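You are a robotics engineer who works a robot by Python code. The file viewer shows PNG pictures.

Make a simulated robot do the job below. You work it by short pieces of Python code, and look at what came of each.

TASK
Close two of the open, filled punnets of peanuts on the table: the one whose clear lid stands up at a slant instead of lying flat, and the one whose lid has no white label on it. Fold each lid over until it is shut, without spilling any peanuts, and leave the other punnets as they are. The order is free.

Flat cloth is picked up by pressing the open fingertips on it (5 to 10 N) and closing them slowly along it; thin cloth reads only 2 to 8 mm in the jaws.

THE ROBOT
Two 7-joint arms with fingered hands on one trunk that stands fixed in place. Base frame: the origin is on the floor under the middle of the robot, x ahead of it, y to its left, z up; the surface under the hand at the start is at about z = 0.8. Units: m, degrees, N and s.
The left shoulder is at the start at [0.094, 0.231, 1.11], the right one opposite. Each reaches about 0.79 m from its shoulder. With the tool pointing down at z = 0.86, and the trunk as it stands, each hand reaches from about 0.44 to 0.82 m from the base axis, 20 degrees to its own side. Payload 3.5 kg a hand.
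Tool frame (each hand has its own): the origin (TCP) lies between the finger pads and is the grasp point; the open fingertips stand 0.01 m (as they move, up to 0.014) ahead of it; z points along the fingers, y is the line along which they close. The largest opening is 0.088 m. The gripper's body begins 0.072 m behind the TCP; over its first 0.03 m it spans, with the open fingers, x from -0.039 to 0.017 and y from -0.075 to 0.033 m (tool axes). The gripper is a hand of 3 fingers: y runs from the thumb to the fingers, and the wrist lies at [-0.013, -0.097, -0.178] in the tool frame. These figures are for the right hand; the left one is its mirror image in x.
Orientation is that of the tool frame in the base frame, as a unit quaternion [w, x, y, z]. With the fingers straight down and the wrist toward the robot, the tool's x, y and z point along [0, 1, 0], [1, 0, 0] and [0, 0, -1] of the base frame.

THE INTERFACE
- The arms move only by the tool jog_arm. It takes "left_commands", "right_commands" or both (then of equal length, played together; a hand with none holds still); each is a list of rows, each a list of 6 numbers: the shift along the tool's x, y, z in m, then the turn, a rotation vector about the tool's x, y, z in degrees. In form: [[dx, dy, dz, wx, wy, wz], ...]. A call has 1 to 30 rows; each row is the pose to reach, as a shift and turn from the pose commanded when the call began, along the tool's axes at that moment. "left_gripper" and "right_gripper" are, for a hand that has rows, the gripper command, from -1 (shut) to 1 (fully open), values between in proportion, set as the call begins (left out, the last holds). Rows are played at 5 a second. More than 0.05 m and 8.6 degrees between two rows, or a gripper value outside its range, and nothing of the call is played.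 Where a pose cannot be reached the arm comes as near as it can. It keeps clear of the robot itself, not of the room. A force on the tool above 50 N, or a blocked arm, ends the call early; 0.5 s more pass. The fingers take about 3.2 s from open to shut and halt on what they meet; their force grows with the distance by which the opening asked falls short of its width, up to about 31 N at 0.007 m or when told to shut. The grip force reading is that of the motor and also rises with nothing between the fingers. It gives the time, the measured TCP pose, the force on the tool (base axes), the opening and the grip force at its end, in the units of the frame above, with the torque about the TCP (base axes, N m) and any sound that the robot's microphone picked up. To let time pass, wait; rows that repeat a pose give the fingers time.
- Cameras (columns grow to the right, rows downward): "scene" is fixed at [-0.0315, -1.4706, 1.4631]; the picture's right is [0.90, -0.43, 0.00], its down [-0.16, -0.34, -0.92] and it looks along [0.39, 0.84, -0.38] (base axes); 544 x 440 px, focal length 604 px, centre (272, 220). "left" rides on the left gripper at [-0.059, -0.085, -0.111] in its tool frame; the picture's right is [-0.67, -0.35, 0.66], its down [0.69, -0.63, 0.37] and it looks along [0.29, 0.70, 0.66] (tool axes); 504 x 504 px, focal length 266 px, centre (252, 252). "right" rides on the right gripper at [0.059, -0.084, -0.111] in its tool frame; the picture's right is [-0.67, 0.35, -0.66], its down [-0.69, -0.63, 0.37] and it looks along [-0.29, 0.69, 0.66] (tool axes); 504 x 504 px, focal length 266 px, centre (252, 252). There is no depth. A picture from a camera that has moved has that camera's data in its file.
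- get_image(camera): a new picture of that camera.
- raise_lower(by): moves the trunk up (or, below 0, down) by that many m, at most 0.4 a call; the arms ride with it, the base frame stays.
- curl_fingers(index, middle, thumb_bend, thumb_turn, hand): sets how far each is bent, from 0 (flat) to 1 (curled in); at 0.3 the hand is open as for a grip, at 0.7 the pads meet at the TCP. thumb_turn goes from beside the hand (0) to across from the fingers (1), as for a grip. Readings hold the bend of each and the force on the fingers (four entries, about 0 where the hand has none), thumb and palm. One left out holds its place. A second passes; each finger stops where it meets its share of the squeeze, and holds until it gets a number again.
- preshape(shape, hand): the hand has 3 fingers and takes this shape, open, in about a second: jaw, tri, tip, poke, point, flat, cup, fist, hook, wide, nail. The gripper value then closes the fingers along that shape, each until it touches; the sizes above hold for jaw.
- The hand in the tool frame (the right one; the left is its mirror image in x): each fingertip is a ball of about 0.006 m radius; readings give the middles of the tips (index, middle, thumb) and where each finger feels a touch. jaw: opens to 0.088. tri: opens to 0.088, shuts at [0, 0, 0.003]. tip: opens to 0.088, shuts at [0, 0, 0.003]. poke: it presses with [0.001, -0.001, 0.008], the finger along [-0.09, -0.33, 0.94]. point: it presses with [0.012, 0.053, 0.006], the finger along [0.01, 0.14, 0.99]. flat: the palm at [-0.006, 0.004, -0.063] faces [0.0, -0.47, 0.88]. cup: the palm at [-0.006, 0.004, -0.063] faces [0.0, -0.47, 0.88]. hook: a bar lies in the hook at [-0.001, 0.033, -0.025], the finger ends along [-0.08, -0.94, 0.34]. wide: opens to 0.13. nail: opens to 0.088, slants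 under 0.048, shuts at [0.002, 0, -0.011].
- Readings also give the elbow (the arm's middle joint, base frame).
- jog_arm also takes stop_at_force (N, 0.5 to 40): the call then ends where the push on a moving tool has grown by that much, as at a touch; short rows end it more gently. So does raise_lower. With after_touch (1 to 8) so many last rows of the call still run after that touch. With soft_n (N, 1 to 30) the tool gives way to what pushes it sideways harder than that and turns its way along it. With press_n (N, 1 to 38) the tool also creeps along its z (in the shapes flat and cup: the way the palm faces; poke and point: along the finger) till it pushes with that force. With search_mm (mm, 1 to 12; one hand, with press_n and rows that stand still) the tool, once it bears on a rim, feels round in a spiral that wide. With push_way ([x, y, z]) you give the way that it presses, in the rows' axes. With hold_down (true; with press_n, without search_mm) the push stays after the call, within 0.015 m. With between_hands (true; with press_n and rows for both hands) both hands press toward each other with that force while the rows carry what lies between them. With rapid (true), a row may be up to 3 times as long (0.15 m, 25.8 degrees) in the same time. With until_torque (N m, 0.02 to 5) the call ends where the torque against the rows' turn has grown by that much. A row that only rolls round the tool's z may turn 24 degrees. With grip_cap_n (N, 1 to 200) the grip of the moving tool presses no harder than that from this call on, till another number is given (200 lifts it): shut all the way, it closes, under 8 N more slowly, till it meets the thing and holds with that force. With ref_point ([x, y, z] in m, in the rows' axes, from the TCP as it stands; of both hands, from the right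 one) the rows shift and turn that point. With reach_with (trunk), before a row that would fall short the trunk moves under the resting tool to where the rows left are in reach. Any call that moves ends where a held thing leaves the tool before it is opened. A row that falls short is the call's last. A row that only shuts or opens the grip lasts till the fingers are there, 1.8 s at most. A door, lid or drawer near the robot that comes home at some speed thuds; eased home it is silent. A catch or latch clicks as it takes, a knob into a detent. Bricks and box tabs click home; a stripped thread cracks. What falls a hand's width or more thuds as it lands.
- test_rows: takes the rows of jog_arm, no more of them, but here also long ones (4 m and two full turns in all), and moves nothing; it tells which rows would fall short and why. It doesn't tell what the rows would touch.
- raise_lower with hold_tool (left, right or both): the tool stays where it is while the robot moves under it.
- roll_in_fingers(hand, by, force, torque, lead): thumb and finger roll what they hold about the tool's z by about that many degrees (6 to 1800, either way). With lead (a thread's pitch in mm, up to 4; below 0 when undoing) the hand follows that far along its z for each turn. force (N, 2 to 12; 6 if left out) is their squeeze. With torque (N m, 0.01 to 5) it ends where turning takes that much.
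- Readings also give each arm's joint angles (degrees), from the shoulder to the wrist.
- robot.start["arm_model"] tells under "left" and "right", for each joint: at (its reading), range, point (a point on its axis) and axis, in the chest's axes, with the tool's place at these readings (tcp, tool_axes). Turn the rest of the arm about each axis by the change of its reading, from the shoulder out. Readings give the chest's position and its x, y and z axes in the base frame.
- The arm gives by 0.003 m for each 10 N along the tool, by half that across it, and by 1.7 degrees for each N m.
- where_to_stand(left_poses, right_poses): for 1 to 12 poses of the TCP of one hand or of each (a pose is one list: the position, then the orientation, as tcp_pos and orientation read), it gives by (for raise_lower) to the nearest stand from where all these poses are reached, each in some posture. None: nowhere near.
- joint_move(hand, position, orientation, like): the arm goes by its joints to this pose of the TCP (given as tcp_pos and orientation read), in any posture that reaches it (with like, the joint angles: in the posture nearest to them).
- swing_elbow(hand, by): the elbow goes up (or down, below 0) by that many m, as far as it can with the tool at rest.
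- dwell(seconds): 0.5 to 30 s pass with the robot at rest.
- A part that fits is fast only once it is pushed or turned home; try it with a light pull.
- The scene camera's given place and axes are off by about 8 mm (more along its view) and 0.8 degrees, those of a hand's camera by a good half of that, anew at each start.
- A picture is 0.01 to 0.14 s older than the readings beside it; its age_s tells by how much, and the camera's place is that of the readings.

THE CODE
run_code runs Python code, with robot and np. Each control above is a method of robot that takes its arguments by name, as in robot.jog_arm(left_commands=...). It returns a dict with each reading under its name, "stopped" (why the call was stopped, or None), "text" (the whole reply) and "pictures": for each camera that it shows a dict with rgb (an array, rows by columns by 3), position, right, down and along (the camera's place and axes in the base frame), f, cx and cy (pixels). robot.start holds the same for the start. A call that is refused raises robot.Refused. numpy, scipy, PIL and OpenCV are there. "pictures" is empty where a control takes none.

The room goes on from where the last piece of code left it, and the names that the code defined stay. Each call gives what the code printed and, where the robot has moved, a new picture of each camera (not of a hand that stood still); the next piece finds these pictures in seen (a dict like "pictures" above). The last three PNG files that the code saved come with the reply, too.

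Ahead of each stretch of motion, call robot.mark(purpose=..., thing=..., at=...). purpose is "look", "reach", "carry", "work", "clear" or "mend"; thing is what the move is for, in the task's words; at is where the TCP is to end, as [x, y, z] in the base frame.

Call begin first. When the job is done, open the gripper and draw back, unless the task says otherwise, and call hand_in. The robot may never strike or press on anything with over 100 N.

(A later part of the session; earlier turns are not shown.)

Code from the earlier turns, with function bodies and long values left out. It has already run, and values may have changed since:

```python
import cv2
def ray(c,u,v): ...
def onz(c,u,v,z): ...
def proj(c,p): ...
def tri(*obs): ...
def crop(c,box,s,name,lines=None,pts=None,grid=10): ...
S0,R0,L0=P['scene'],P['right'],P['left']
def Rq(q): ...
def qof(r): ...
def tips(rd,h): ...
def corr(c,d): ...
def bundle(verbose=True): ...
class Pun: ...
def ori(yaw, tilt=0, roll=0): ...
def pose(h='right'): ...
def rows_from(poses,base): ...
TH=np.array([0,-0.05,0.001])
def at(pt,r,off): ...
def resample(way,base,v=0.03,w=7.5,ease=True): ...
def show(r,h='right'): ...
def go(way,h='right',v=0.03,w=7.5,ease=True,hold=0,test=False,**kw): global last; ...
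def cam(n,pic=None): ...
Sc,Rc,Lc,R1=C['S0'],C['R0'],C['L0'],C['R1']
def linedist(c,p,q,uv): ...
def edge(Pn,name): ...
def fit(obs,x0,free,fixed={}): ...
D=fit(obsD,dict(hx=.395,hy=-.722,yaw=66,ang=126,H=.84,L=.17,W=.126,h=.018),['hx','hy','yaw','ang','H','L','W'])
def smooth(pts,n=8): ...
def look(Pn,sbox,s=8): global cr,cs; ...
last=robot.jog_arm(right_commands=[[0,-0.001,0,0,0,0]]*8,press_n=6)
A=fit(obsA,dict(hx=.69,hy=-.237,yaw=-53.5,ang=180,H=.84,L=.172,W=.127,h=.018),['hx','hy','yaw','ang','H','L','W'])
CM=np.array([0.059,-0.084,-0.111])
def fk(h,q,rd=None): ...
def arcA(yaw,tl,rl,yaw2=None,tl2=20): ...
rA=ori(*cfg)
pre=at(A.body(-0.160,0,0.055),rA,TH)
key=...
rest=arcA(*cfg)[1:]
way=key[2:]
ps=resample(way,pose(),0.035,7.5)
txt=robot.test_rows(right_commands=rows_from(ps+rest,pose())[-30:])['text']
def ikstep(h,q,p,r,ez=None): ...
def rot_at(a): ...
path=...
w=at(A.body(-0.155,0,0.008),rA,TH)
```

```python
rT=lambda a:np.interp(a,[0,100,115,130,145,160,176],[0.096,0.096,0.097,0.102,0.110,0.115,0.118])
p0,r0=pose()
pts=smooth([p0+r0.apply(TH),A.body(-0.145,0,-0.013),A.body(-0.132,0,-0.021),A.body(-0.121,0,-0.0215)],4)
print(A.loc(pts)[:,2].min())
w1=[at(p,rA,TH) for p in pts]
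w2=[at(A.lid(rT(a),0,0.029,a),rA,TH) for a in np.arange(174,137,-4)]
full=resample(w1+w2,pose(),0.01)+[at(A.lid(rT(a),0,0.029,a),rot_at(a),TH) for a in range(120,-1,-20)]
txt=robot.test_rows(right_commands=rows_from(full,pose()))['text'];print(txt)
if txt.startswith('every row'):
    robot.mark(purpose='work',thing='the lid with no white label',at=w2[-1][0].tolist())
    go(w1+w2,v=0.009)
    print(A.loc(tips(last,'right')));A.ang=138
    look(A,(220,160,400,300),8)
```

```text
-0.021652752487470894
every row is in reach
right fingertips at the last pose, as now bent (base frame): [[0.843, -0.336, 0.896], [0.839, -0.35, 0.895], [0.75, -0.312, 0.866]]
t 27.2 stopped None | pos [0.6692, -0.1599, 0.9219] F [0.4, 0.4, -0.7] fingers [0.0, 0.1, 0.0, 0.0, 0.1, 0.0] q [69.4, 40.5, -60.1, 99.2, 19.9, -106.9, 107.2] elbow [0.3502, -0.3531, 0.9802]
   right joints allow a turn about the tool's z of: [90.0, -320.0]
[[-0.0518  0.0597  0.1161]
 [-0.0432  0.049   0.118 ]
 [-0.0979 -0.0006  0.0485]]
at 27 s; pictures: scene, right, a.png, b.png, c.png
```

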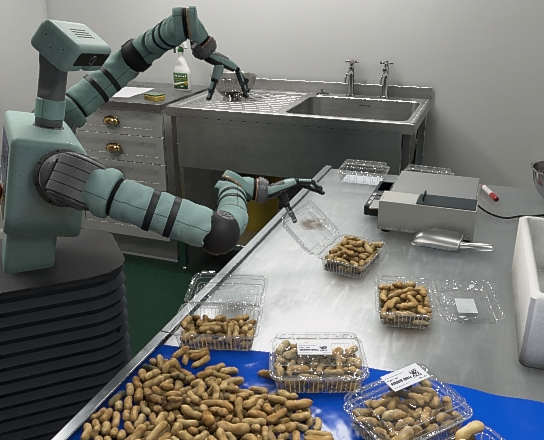

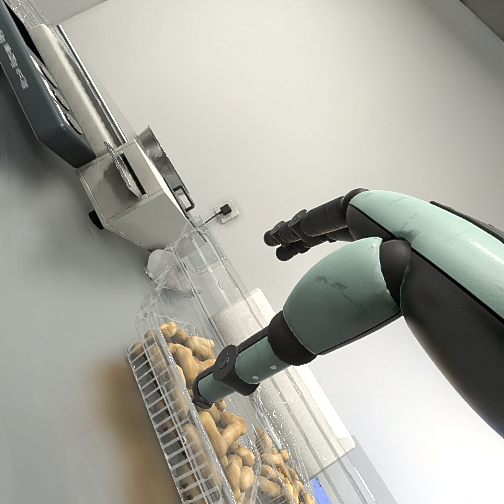

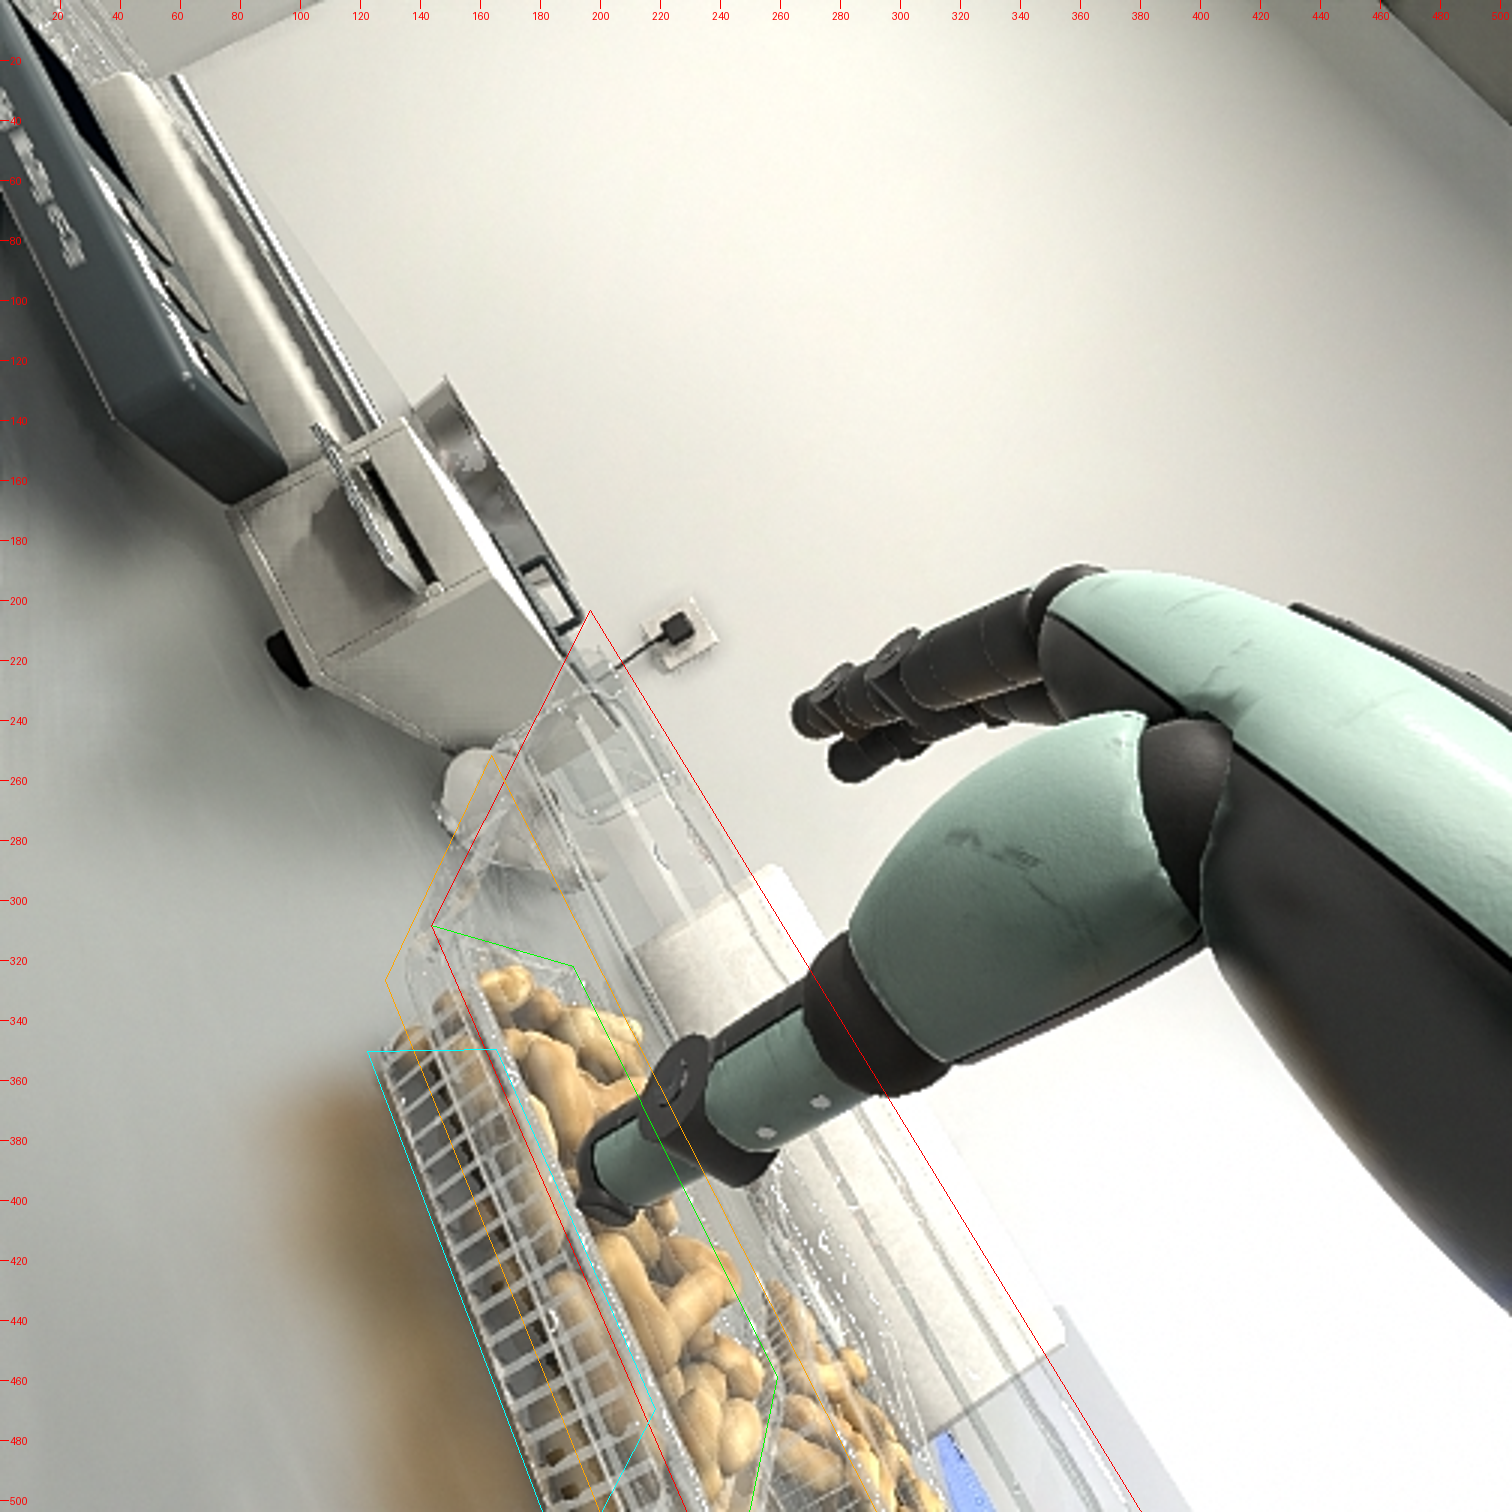

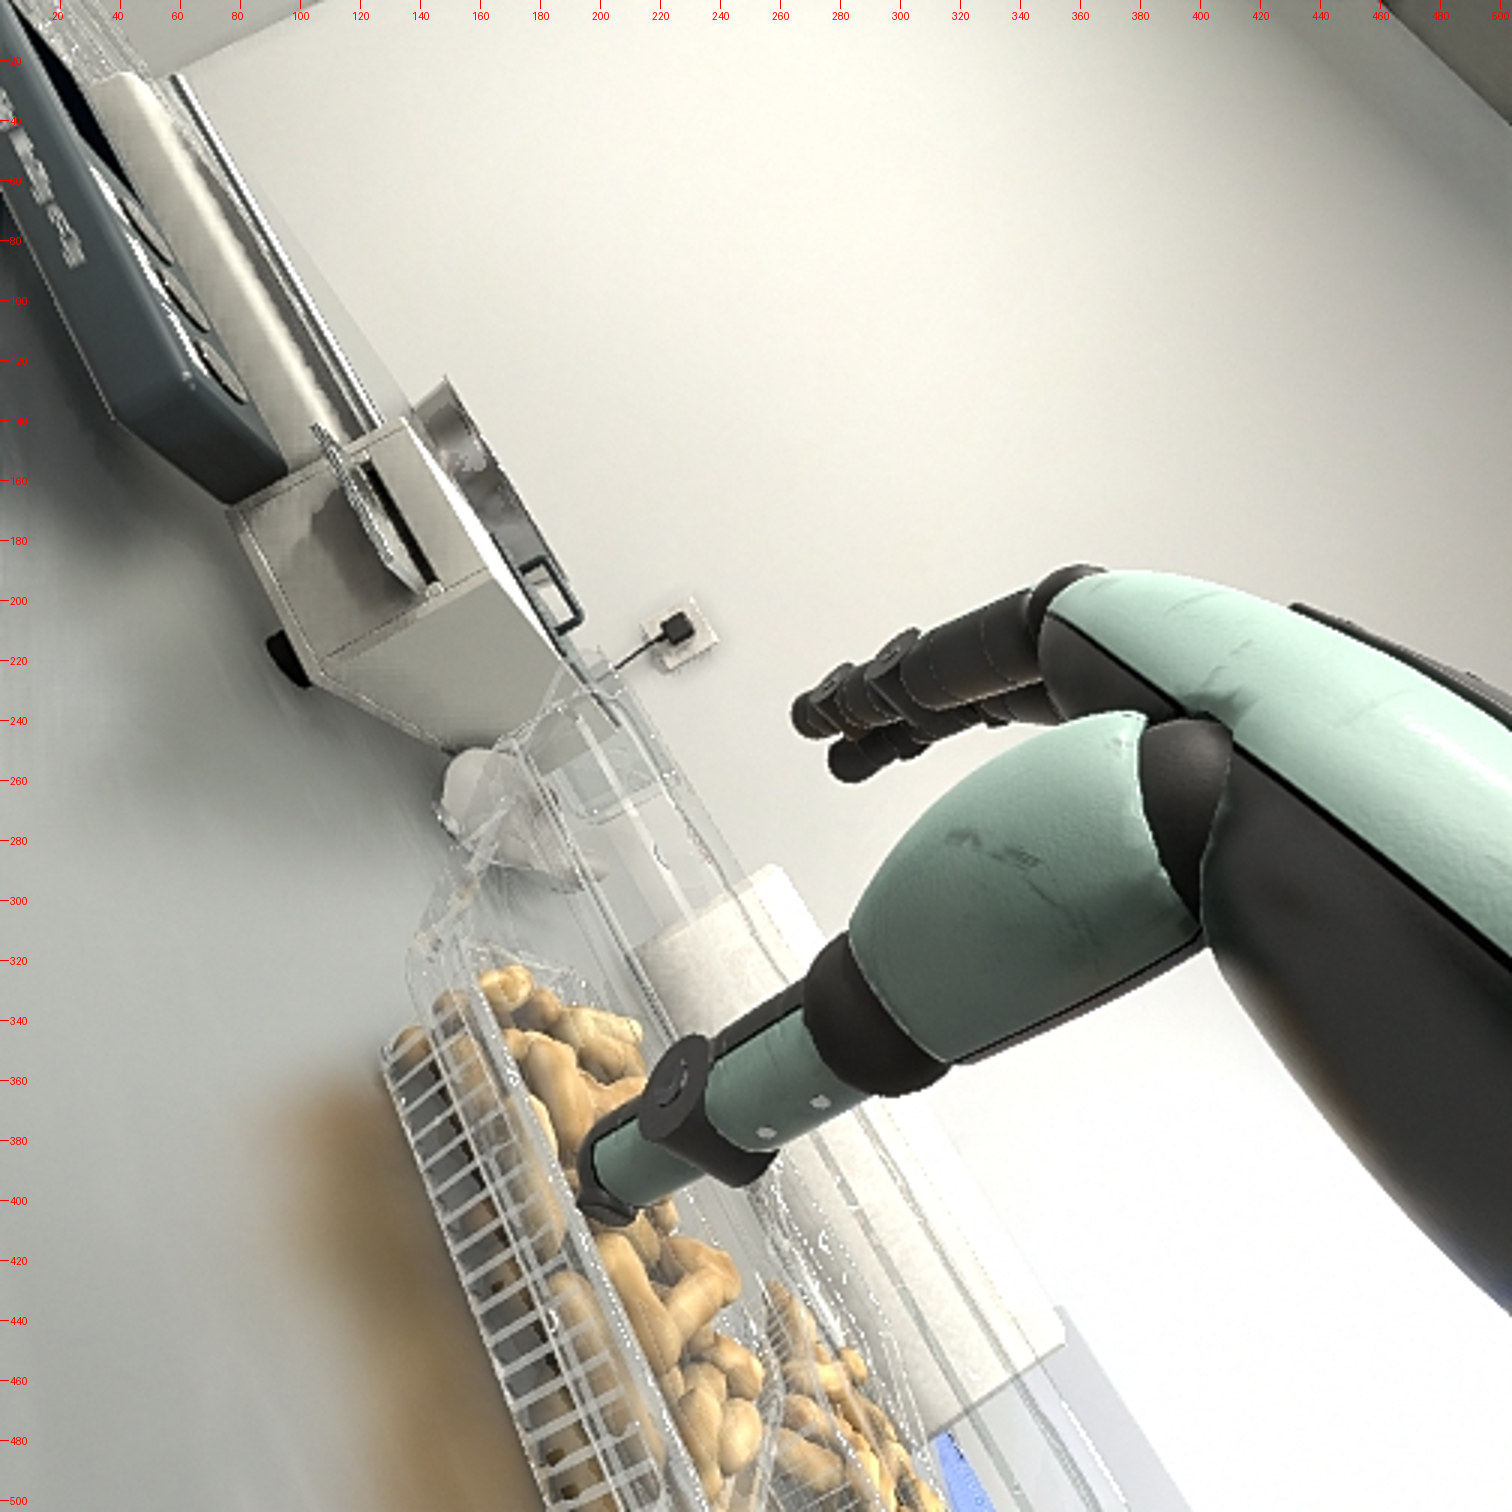

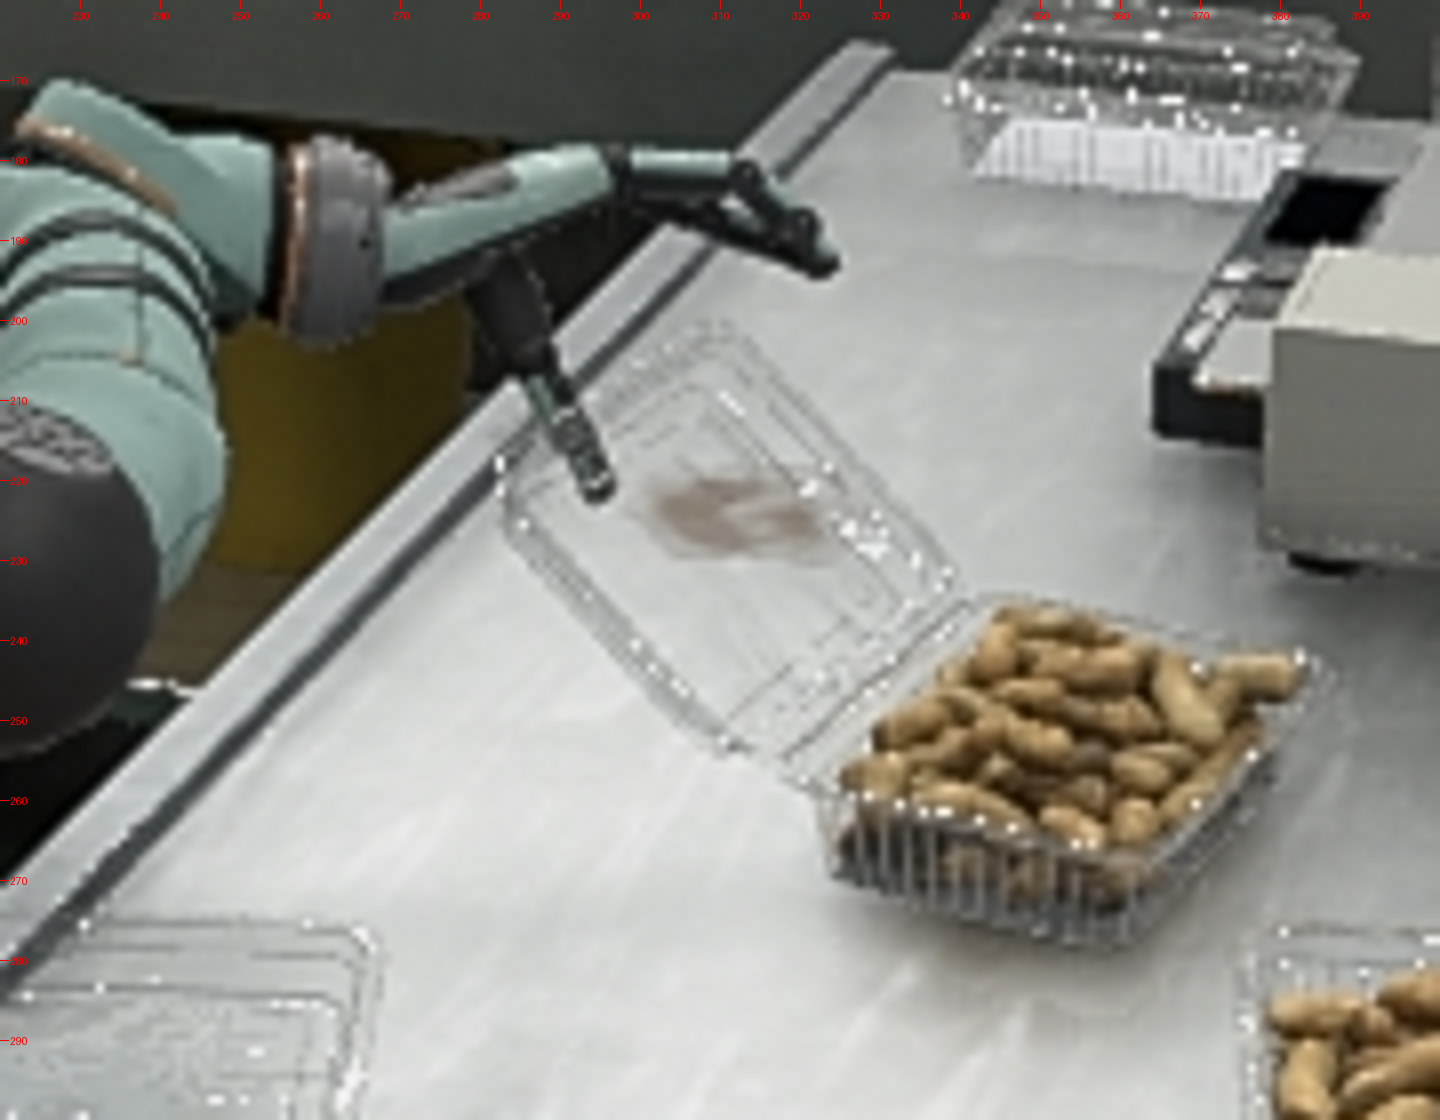

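```python
def shift(c0,c1,box):
    g=lambda c:cv2.cvtColor(c['rgb'],cv2.COLOR_RGB2GRAY)[box[1]:box[3],box[0]:box[2]].astype(np.float32)
    M=np.eye(2,3,dtype=np.float32);cc,M=cv2.findTransformECC(g(c0),g(c1),M,cv2.MOTION_TRANSLATION,(3,200,1e-6),None,1)
    u,v=(box[0]+box[2])/2,(box[1]+box[3])/2
    return onz(Sc,u+M[0,2],v+M[1,2],0.82)-onz(Sc,u,v,0.82),round(cc,3)
A0=A.o.copy();bxA=(320,256,372,280)
d,cc=shift(S0,cs,bxA);print(d,cc);A.o=A0+d
rT=lambda a:np.interp(a,[0,90,115,138],[0.096,0.096,0.102,0.108])
nT=lambda a:np.interp(a,[0,90,138],[0.029,0.028,0.030])
way=[at(A.lid(rT(a),0,nT(a),a),rot_at(a),TH) for a in np.arange(135,59,-5)]
robot.mark(purpose='work',thing='the lid with no white label',at=way[-1][0].tolist())
go(way,v=0.011)
print(A.loc(tips(last,'right')));A.ang=60
look(A,(250,150,430,290),8)
print(shift(S0,cs,bxA))
```

```text
[ 0.001  -0.0011  0.    ] 0.939
t 31.2 stopped None | pos [0.7468, -0.264, 0.9622] F [0.4, 0.3, 0.7] fingers [0.1, 0.0, 0.0, 0.0, 0.0, 0.1] q [77.9, 51.1, -55.3, 82.2, 36.3, -81.6, 91.1] elbow [0.3498, -0.3897, 1.0447]
   right joints allow a turn about the tool's z of: [80.0, -110.0]
[[ 0.0845  0.0605  0.1488]
 [ 0.093   0.0495  0.1491]
 [ 0.0218 -0.0003  0.0967]]
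(array([ 0.001 , -0.0013,  0.    ]), 0.943)
at 31 s; pictures: scene, right, a.png, b.png, c.png
```

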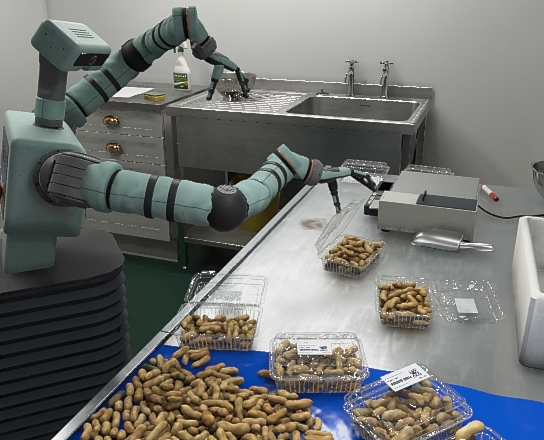

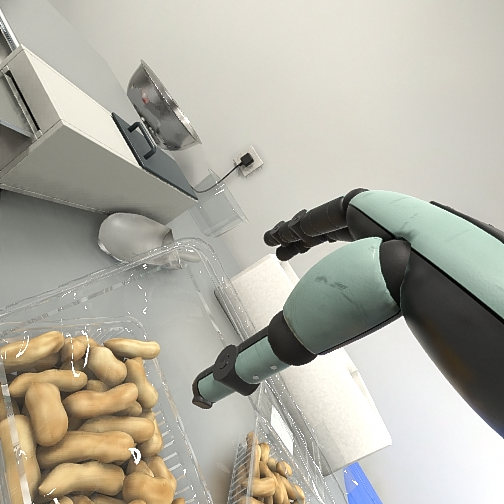

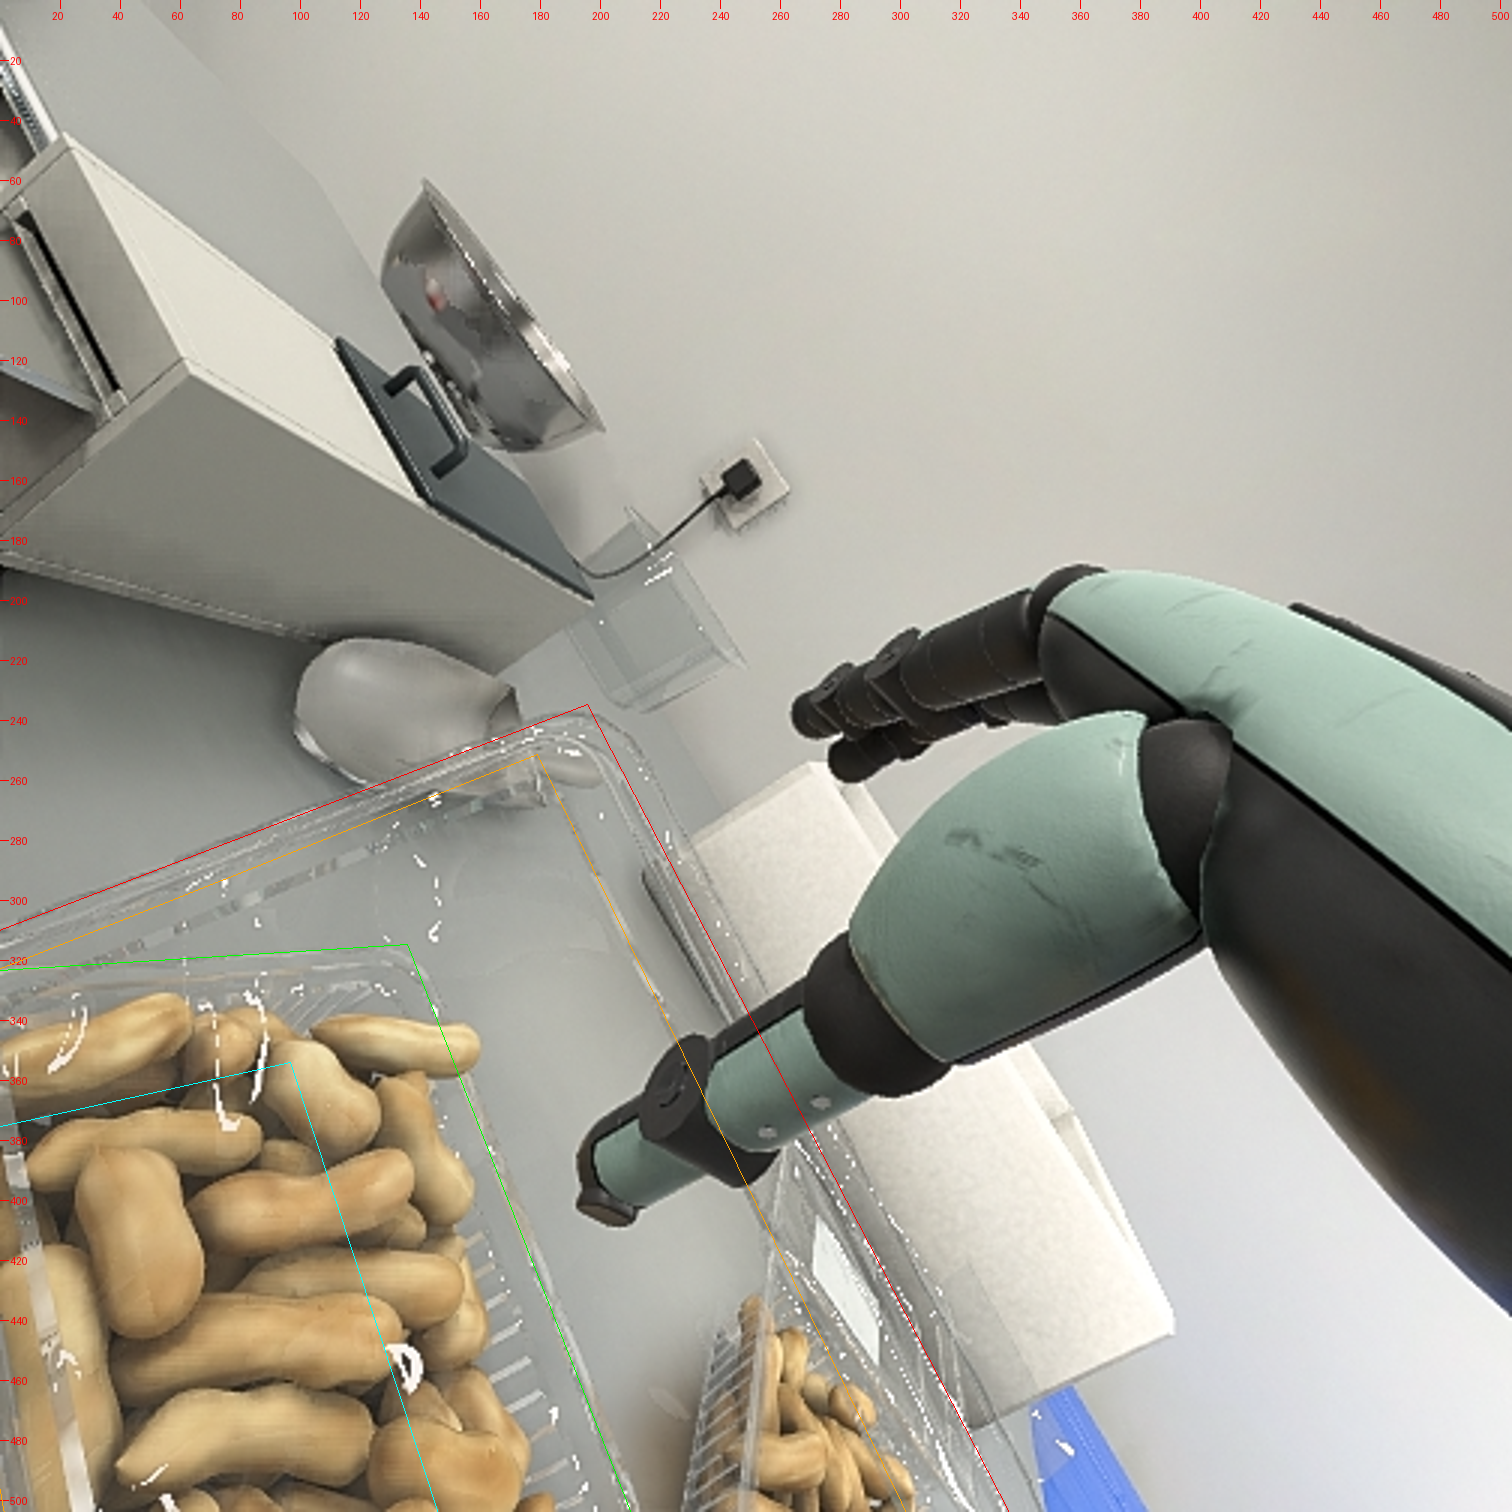

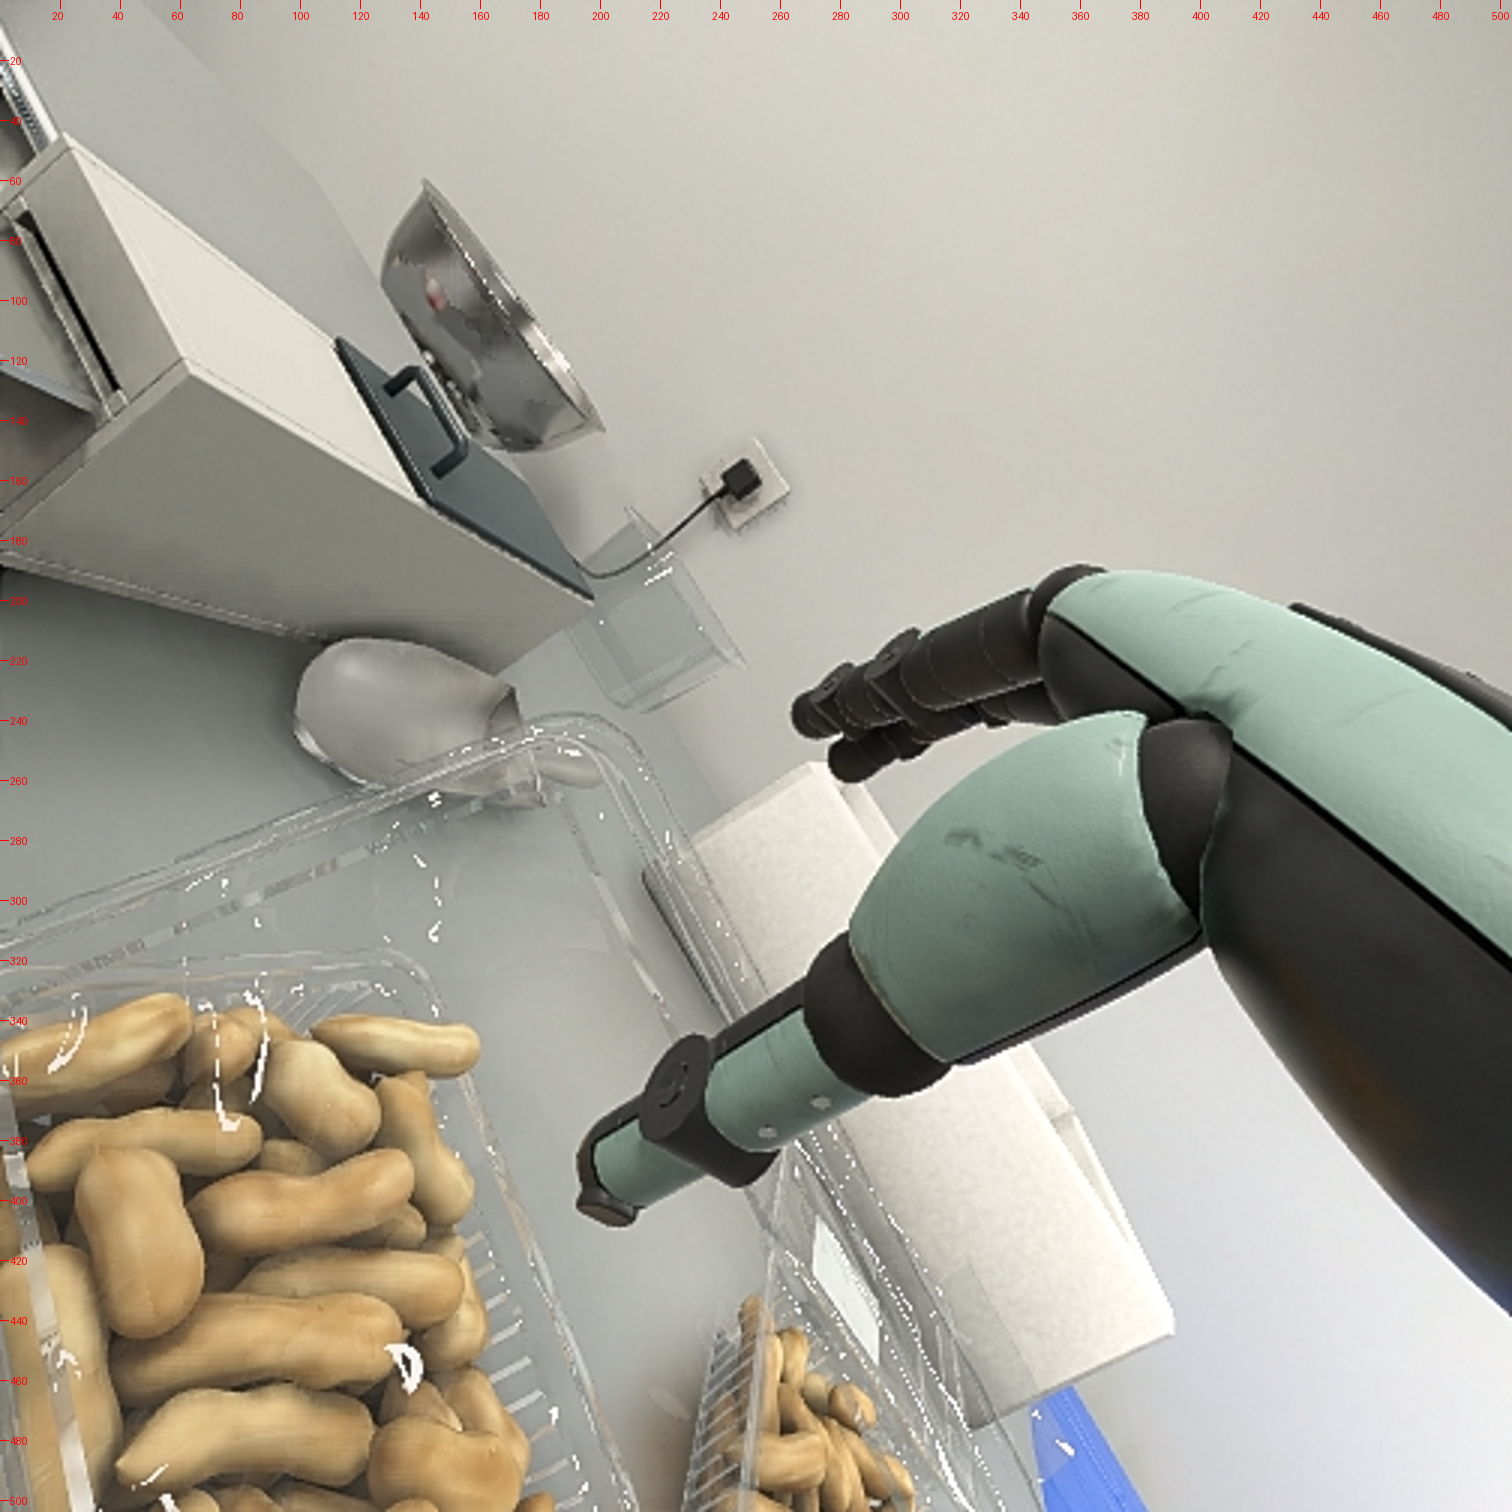

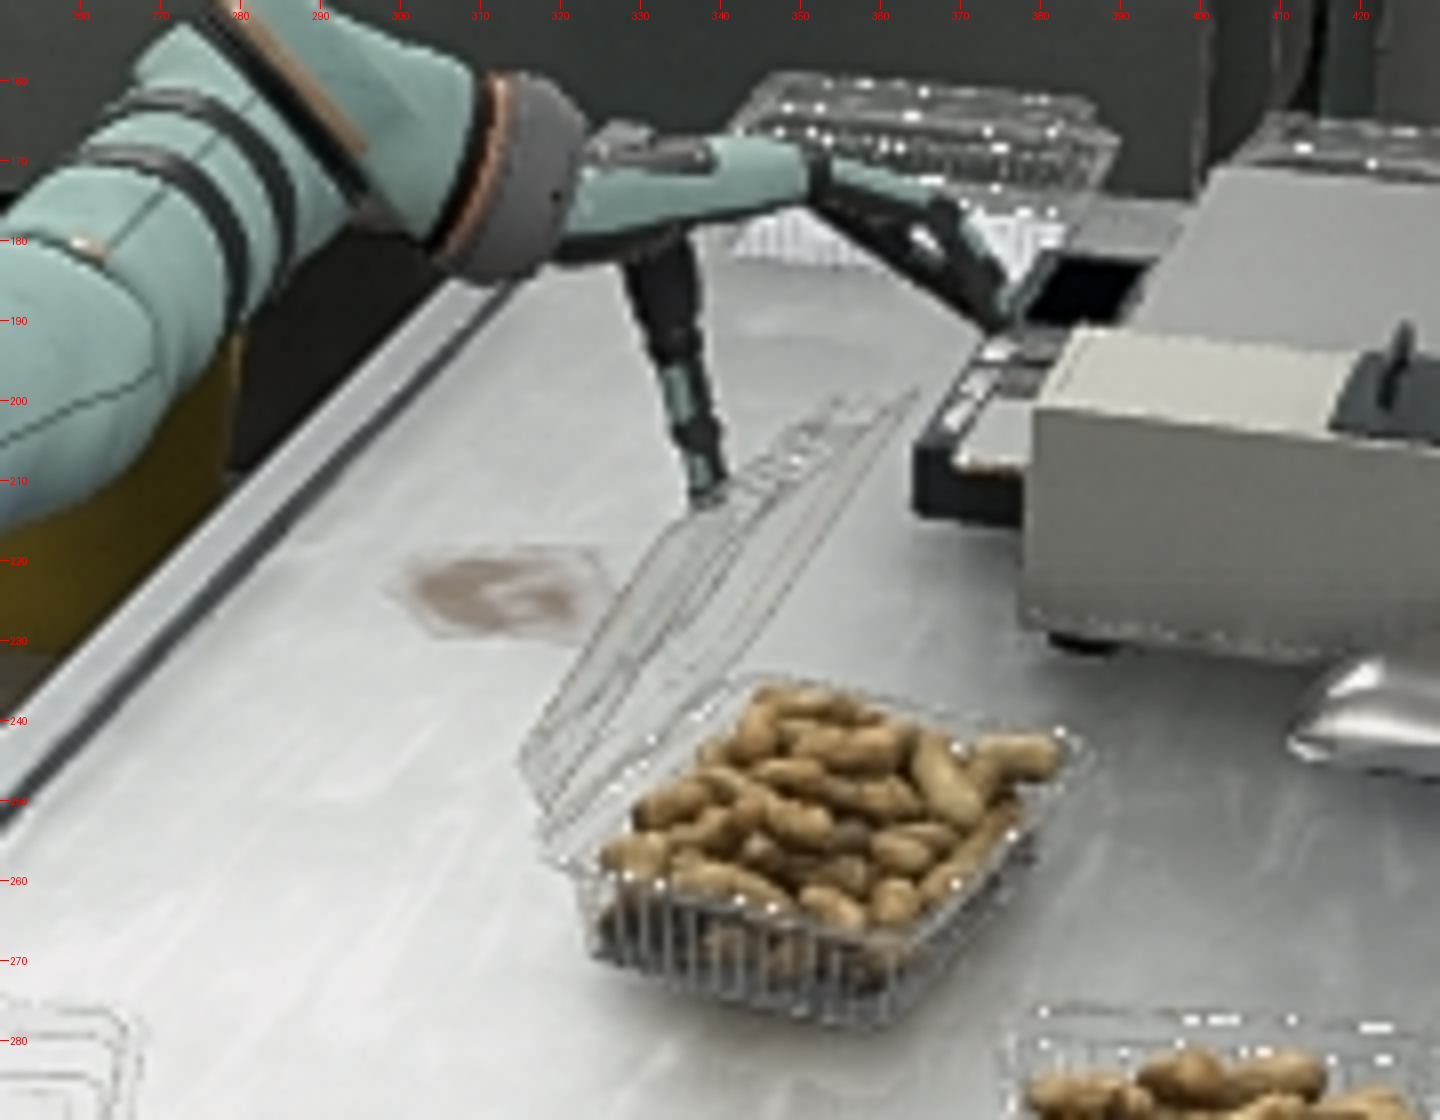

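```python
p,e=tri((cs,379.8,244.7),(cr,151,350));print('A nut',A.loc(p),e)
p,e=tri((Sc,289,338.6),(R1,152.5,359.5));print('D nut',D.loc(p),e)
crop(S0,(355,230,395,260),24,'a.png');crop(cs,(355,230,395,260),24,'b.png')
```

```text
A nut [0.1183 0.0471 0.0076] [0.0003, 0.0003]
D nut [0.1167 0.0486 0.0066] [0.0008, 0.0008]
at 31 s; pictures: a.png, b.png
```

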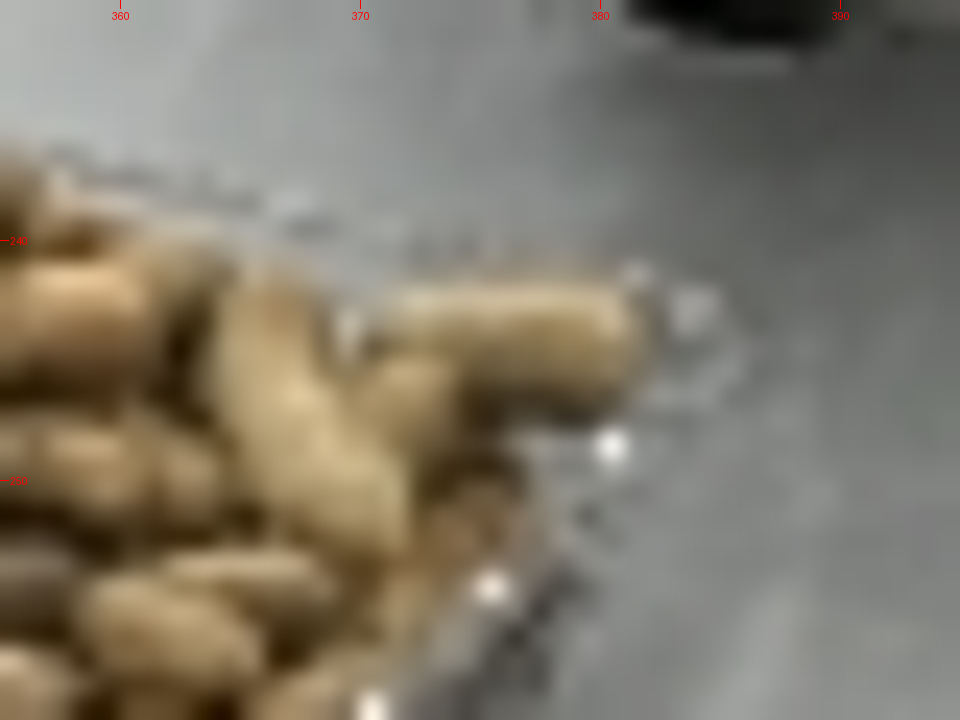

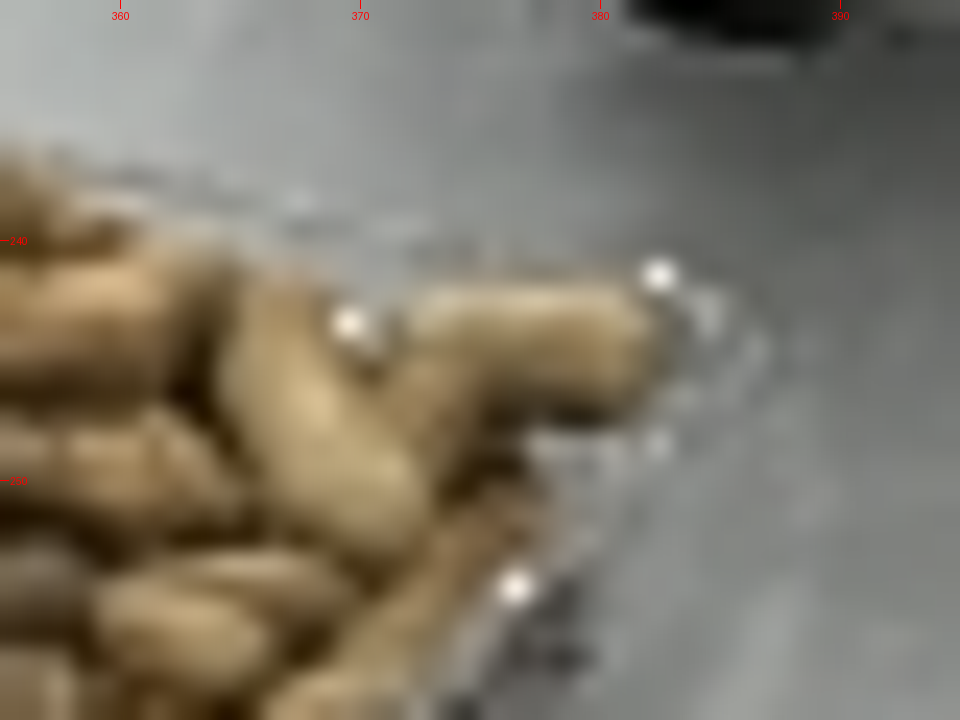

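```python
way=[at(A.lid(0.097,0,0.029,a),rot_at(a),TH) for a in list(np.arange(55,9,-5))+[5.5]]
go(way,v=0.010,test=True)
robot.mark(purpose='work',thing='the lid with no white label',at=way[-1][0].tolist())
go(way,v=0.010)
print(A.loc(tips(last,'right')));A.ang=5
look(A,(280,190,420,290),10)
print(shift(S0,cs,(320,264,372,280)))
```

```text
12 every row is in reach
right fingertips at the last pose, as now bent (base frame): [[0.839, -0.337, 0.909], [0.835, -0.35, 0.908], [0.747, -0.312, 0.876]]
t 34.0 stopped None | pos [0.7927, -0.3273, 0.8935] F [0.4, -0.2, 0.9] fingers [0.0, 0.1, 0.0, 0.1, 0.0, 0.1] q [79.4, 45.7, -54.5, 52.2, 47.6, -58.0, 70.4] elbow [0.3639, -0.3632, 1.0414]
   right joints allow a turn about the tool's z of: [40.0, -30.0]
[[ 0.1689  0.0594  0.0703]
 [ 0.1768  0.0483  0.0688]
 [ 0.0932 -0.0005  0.0383]]
(array([ 0.0014, -0.0008,  0.    ]), 0.969)
at 34 s; pictures: scene, right, a.png, b.png, c.png
```

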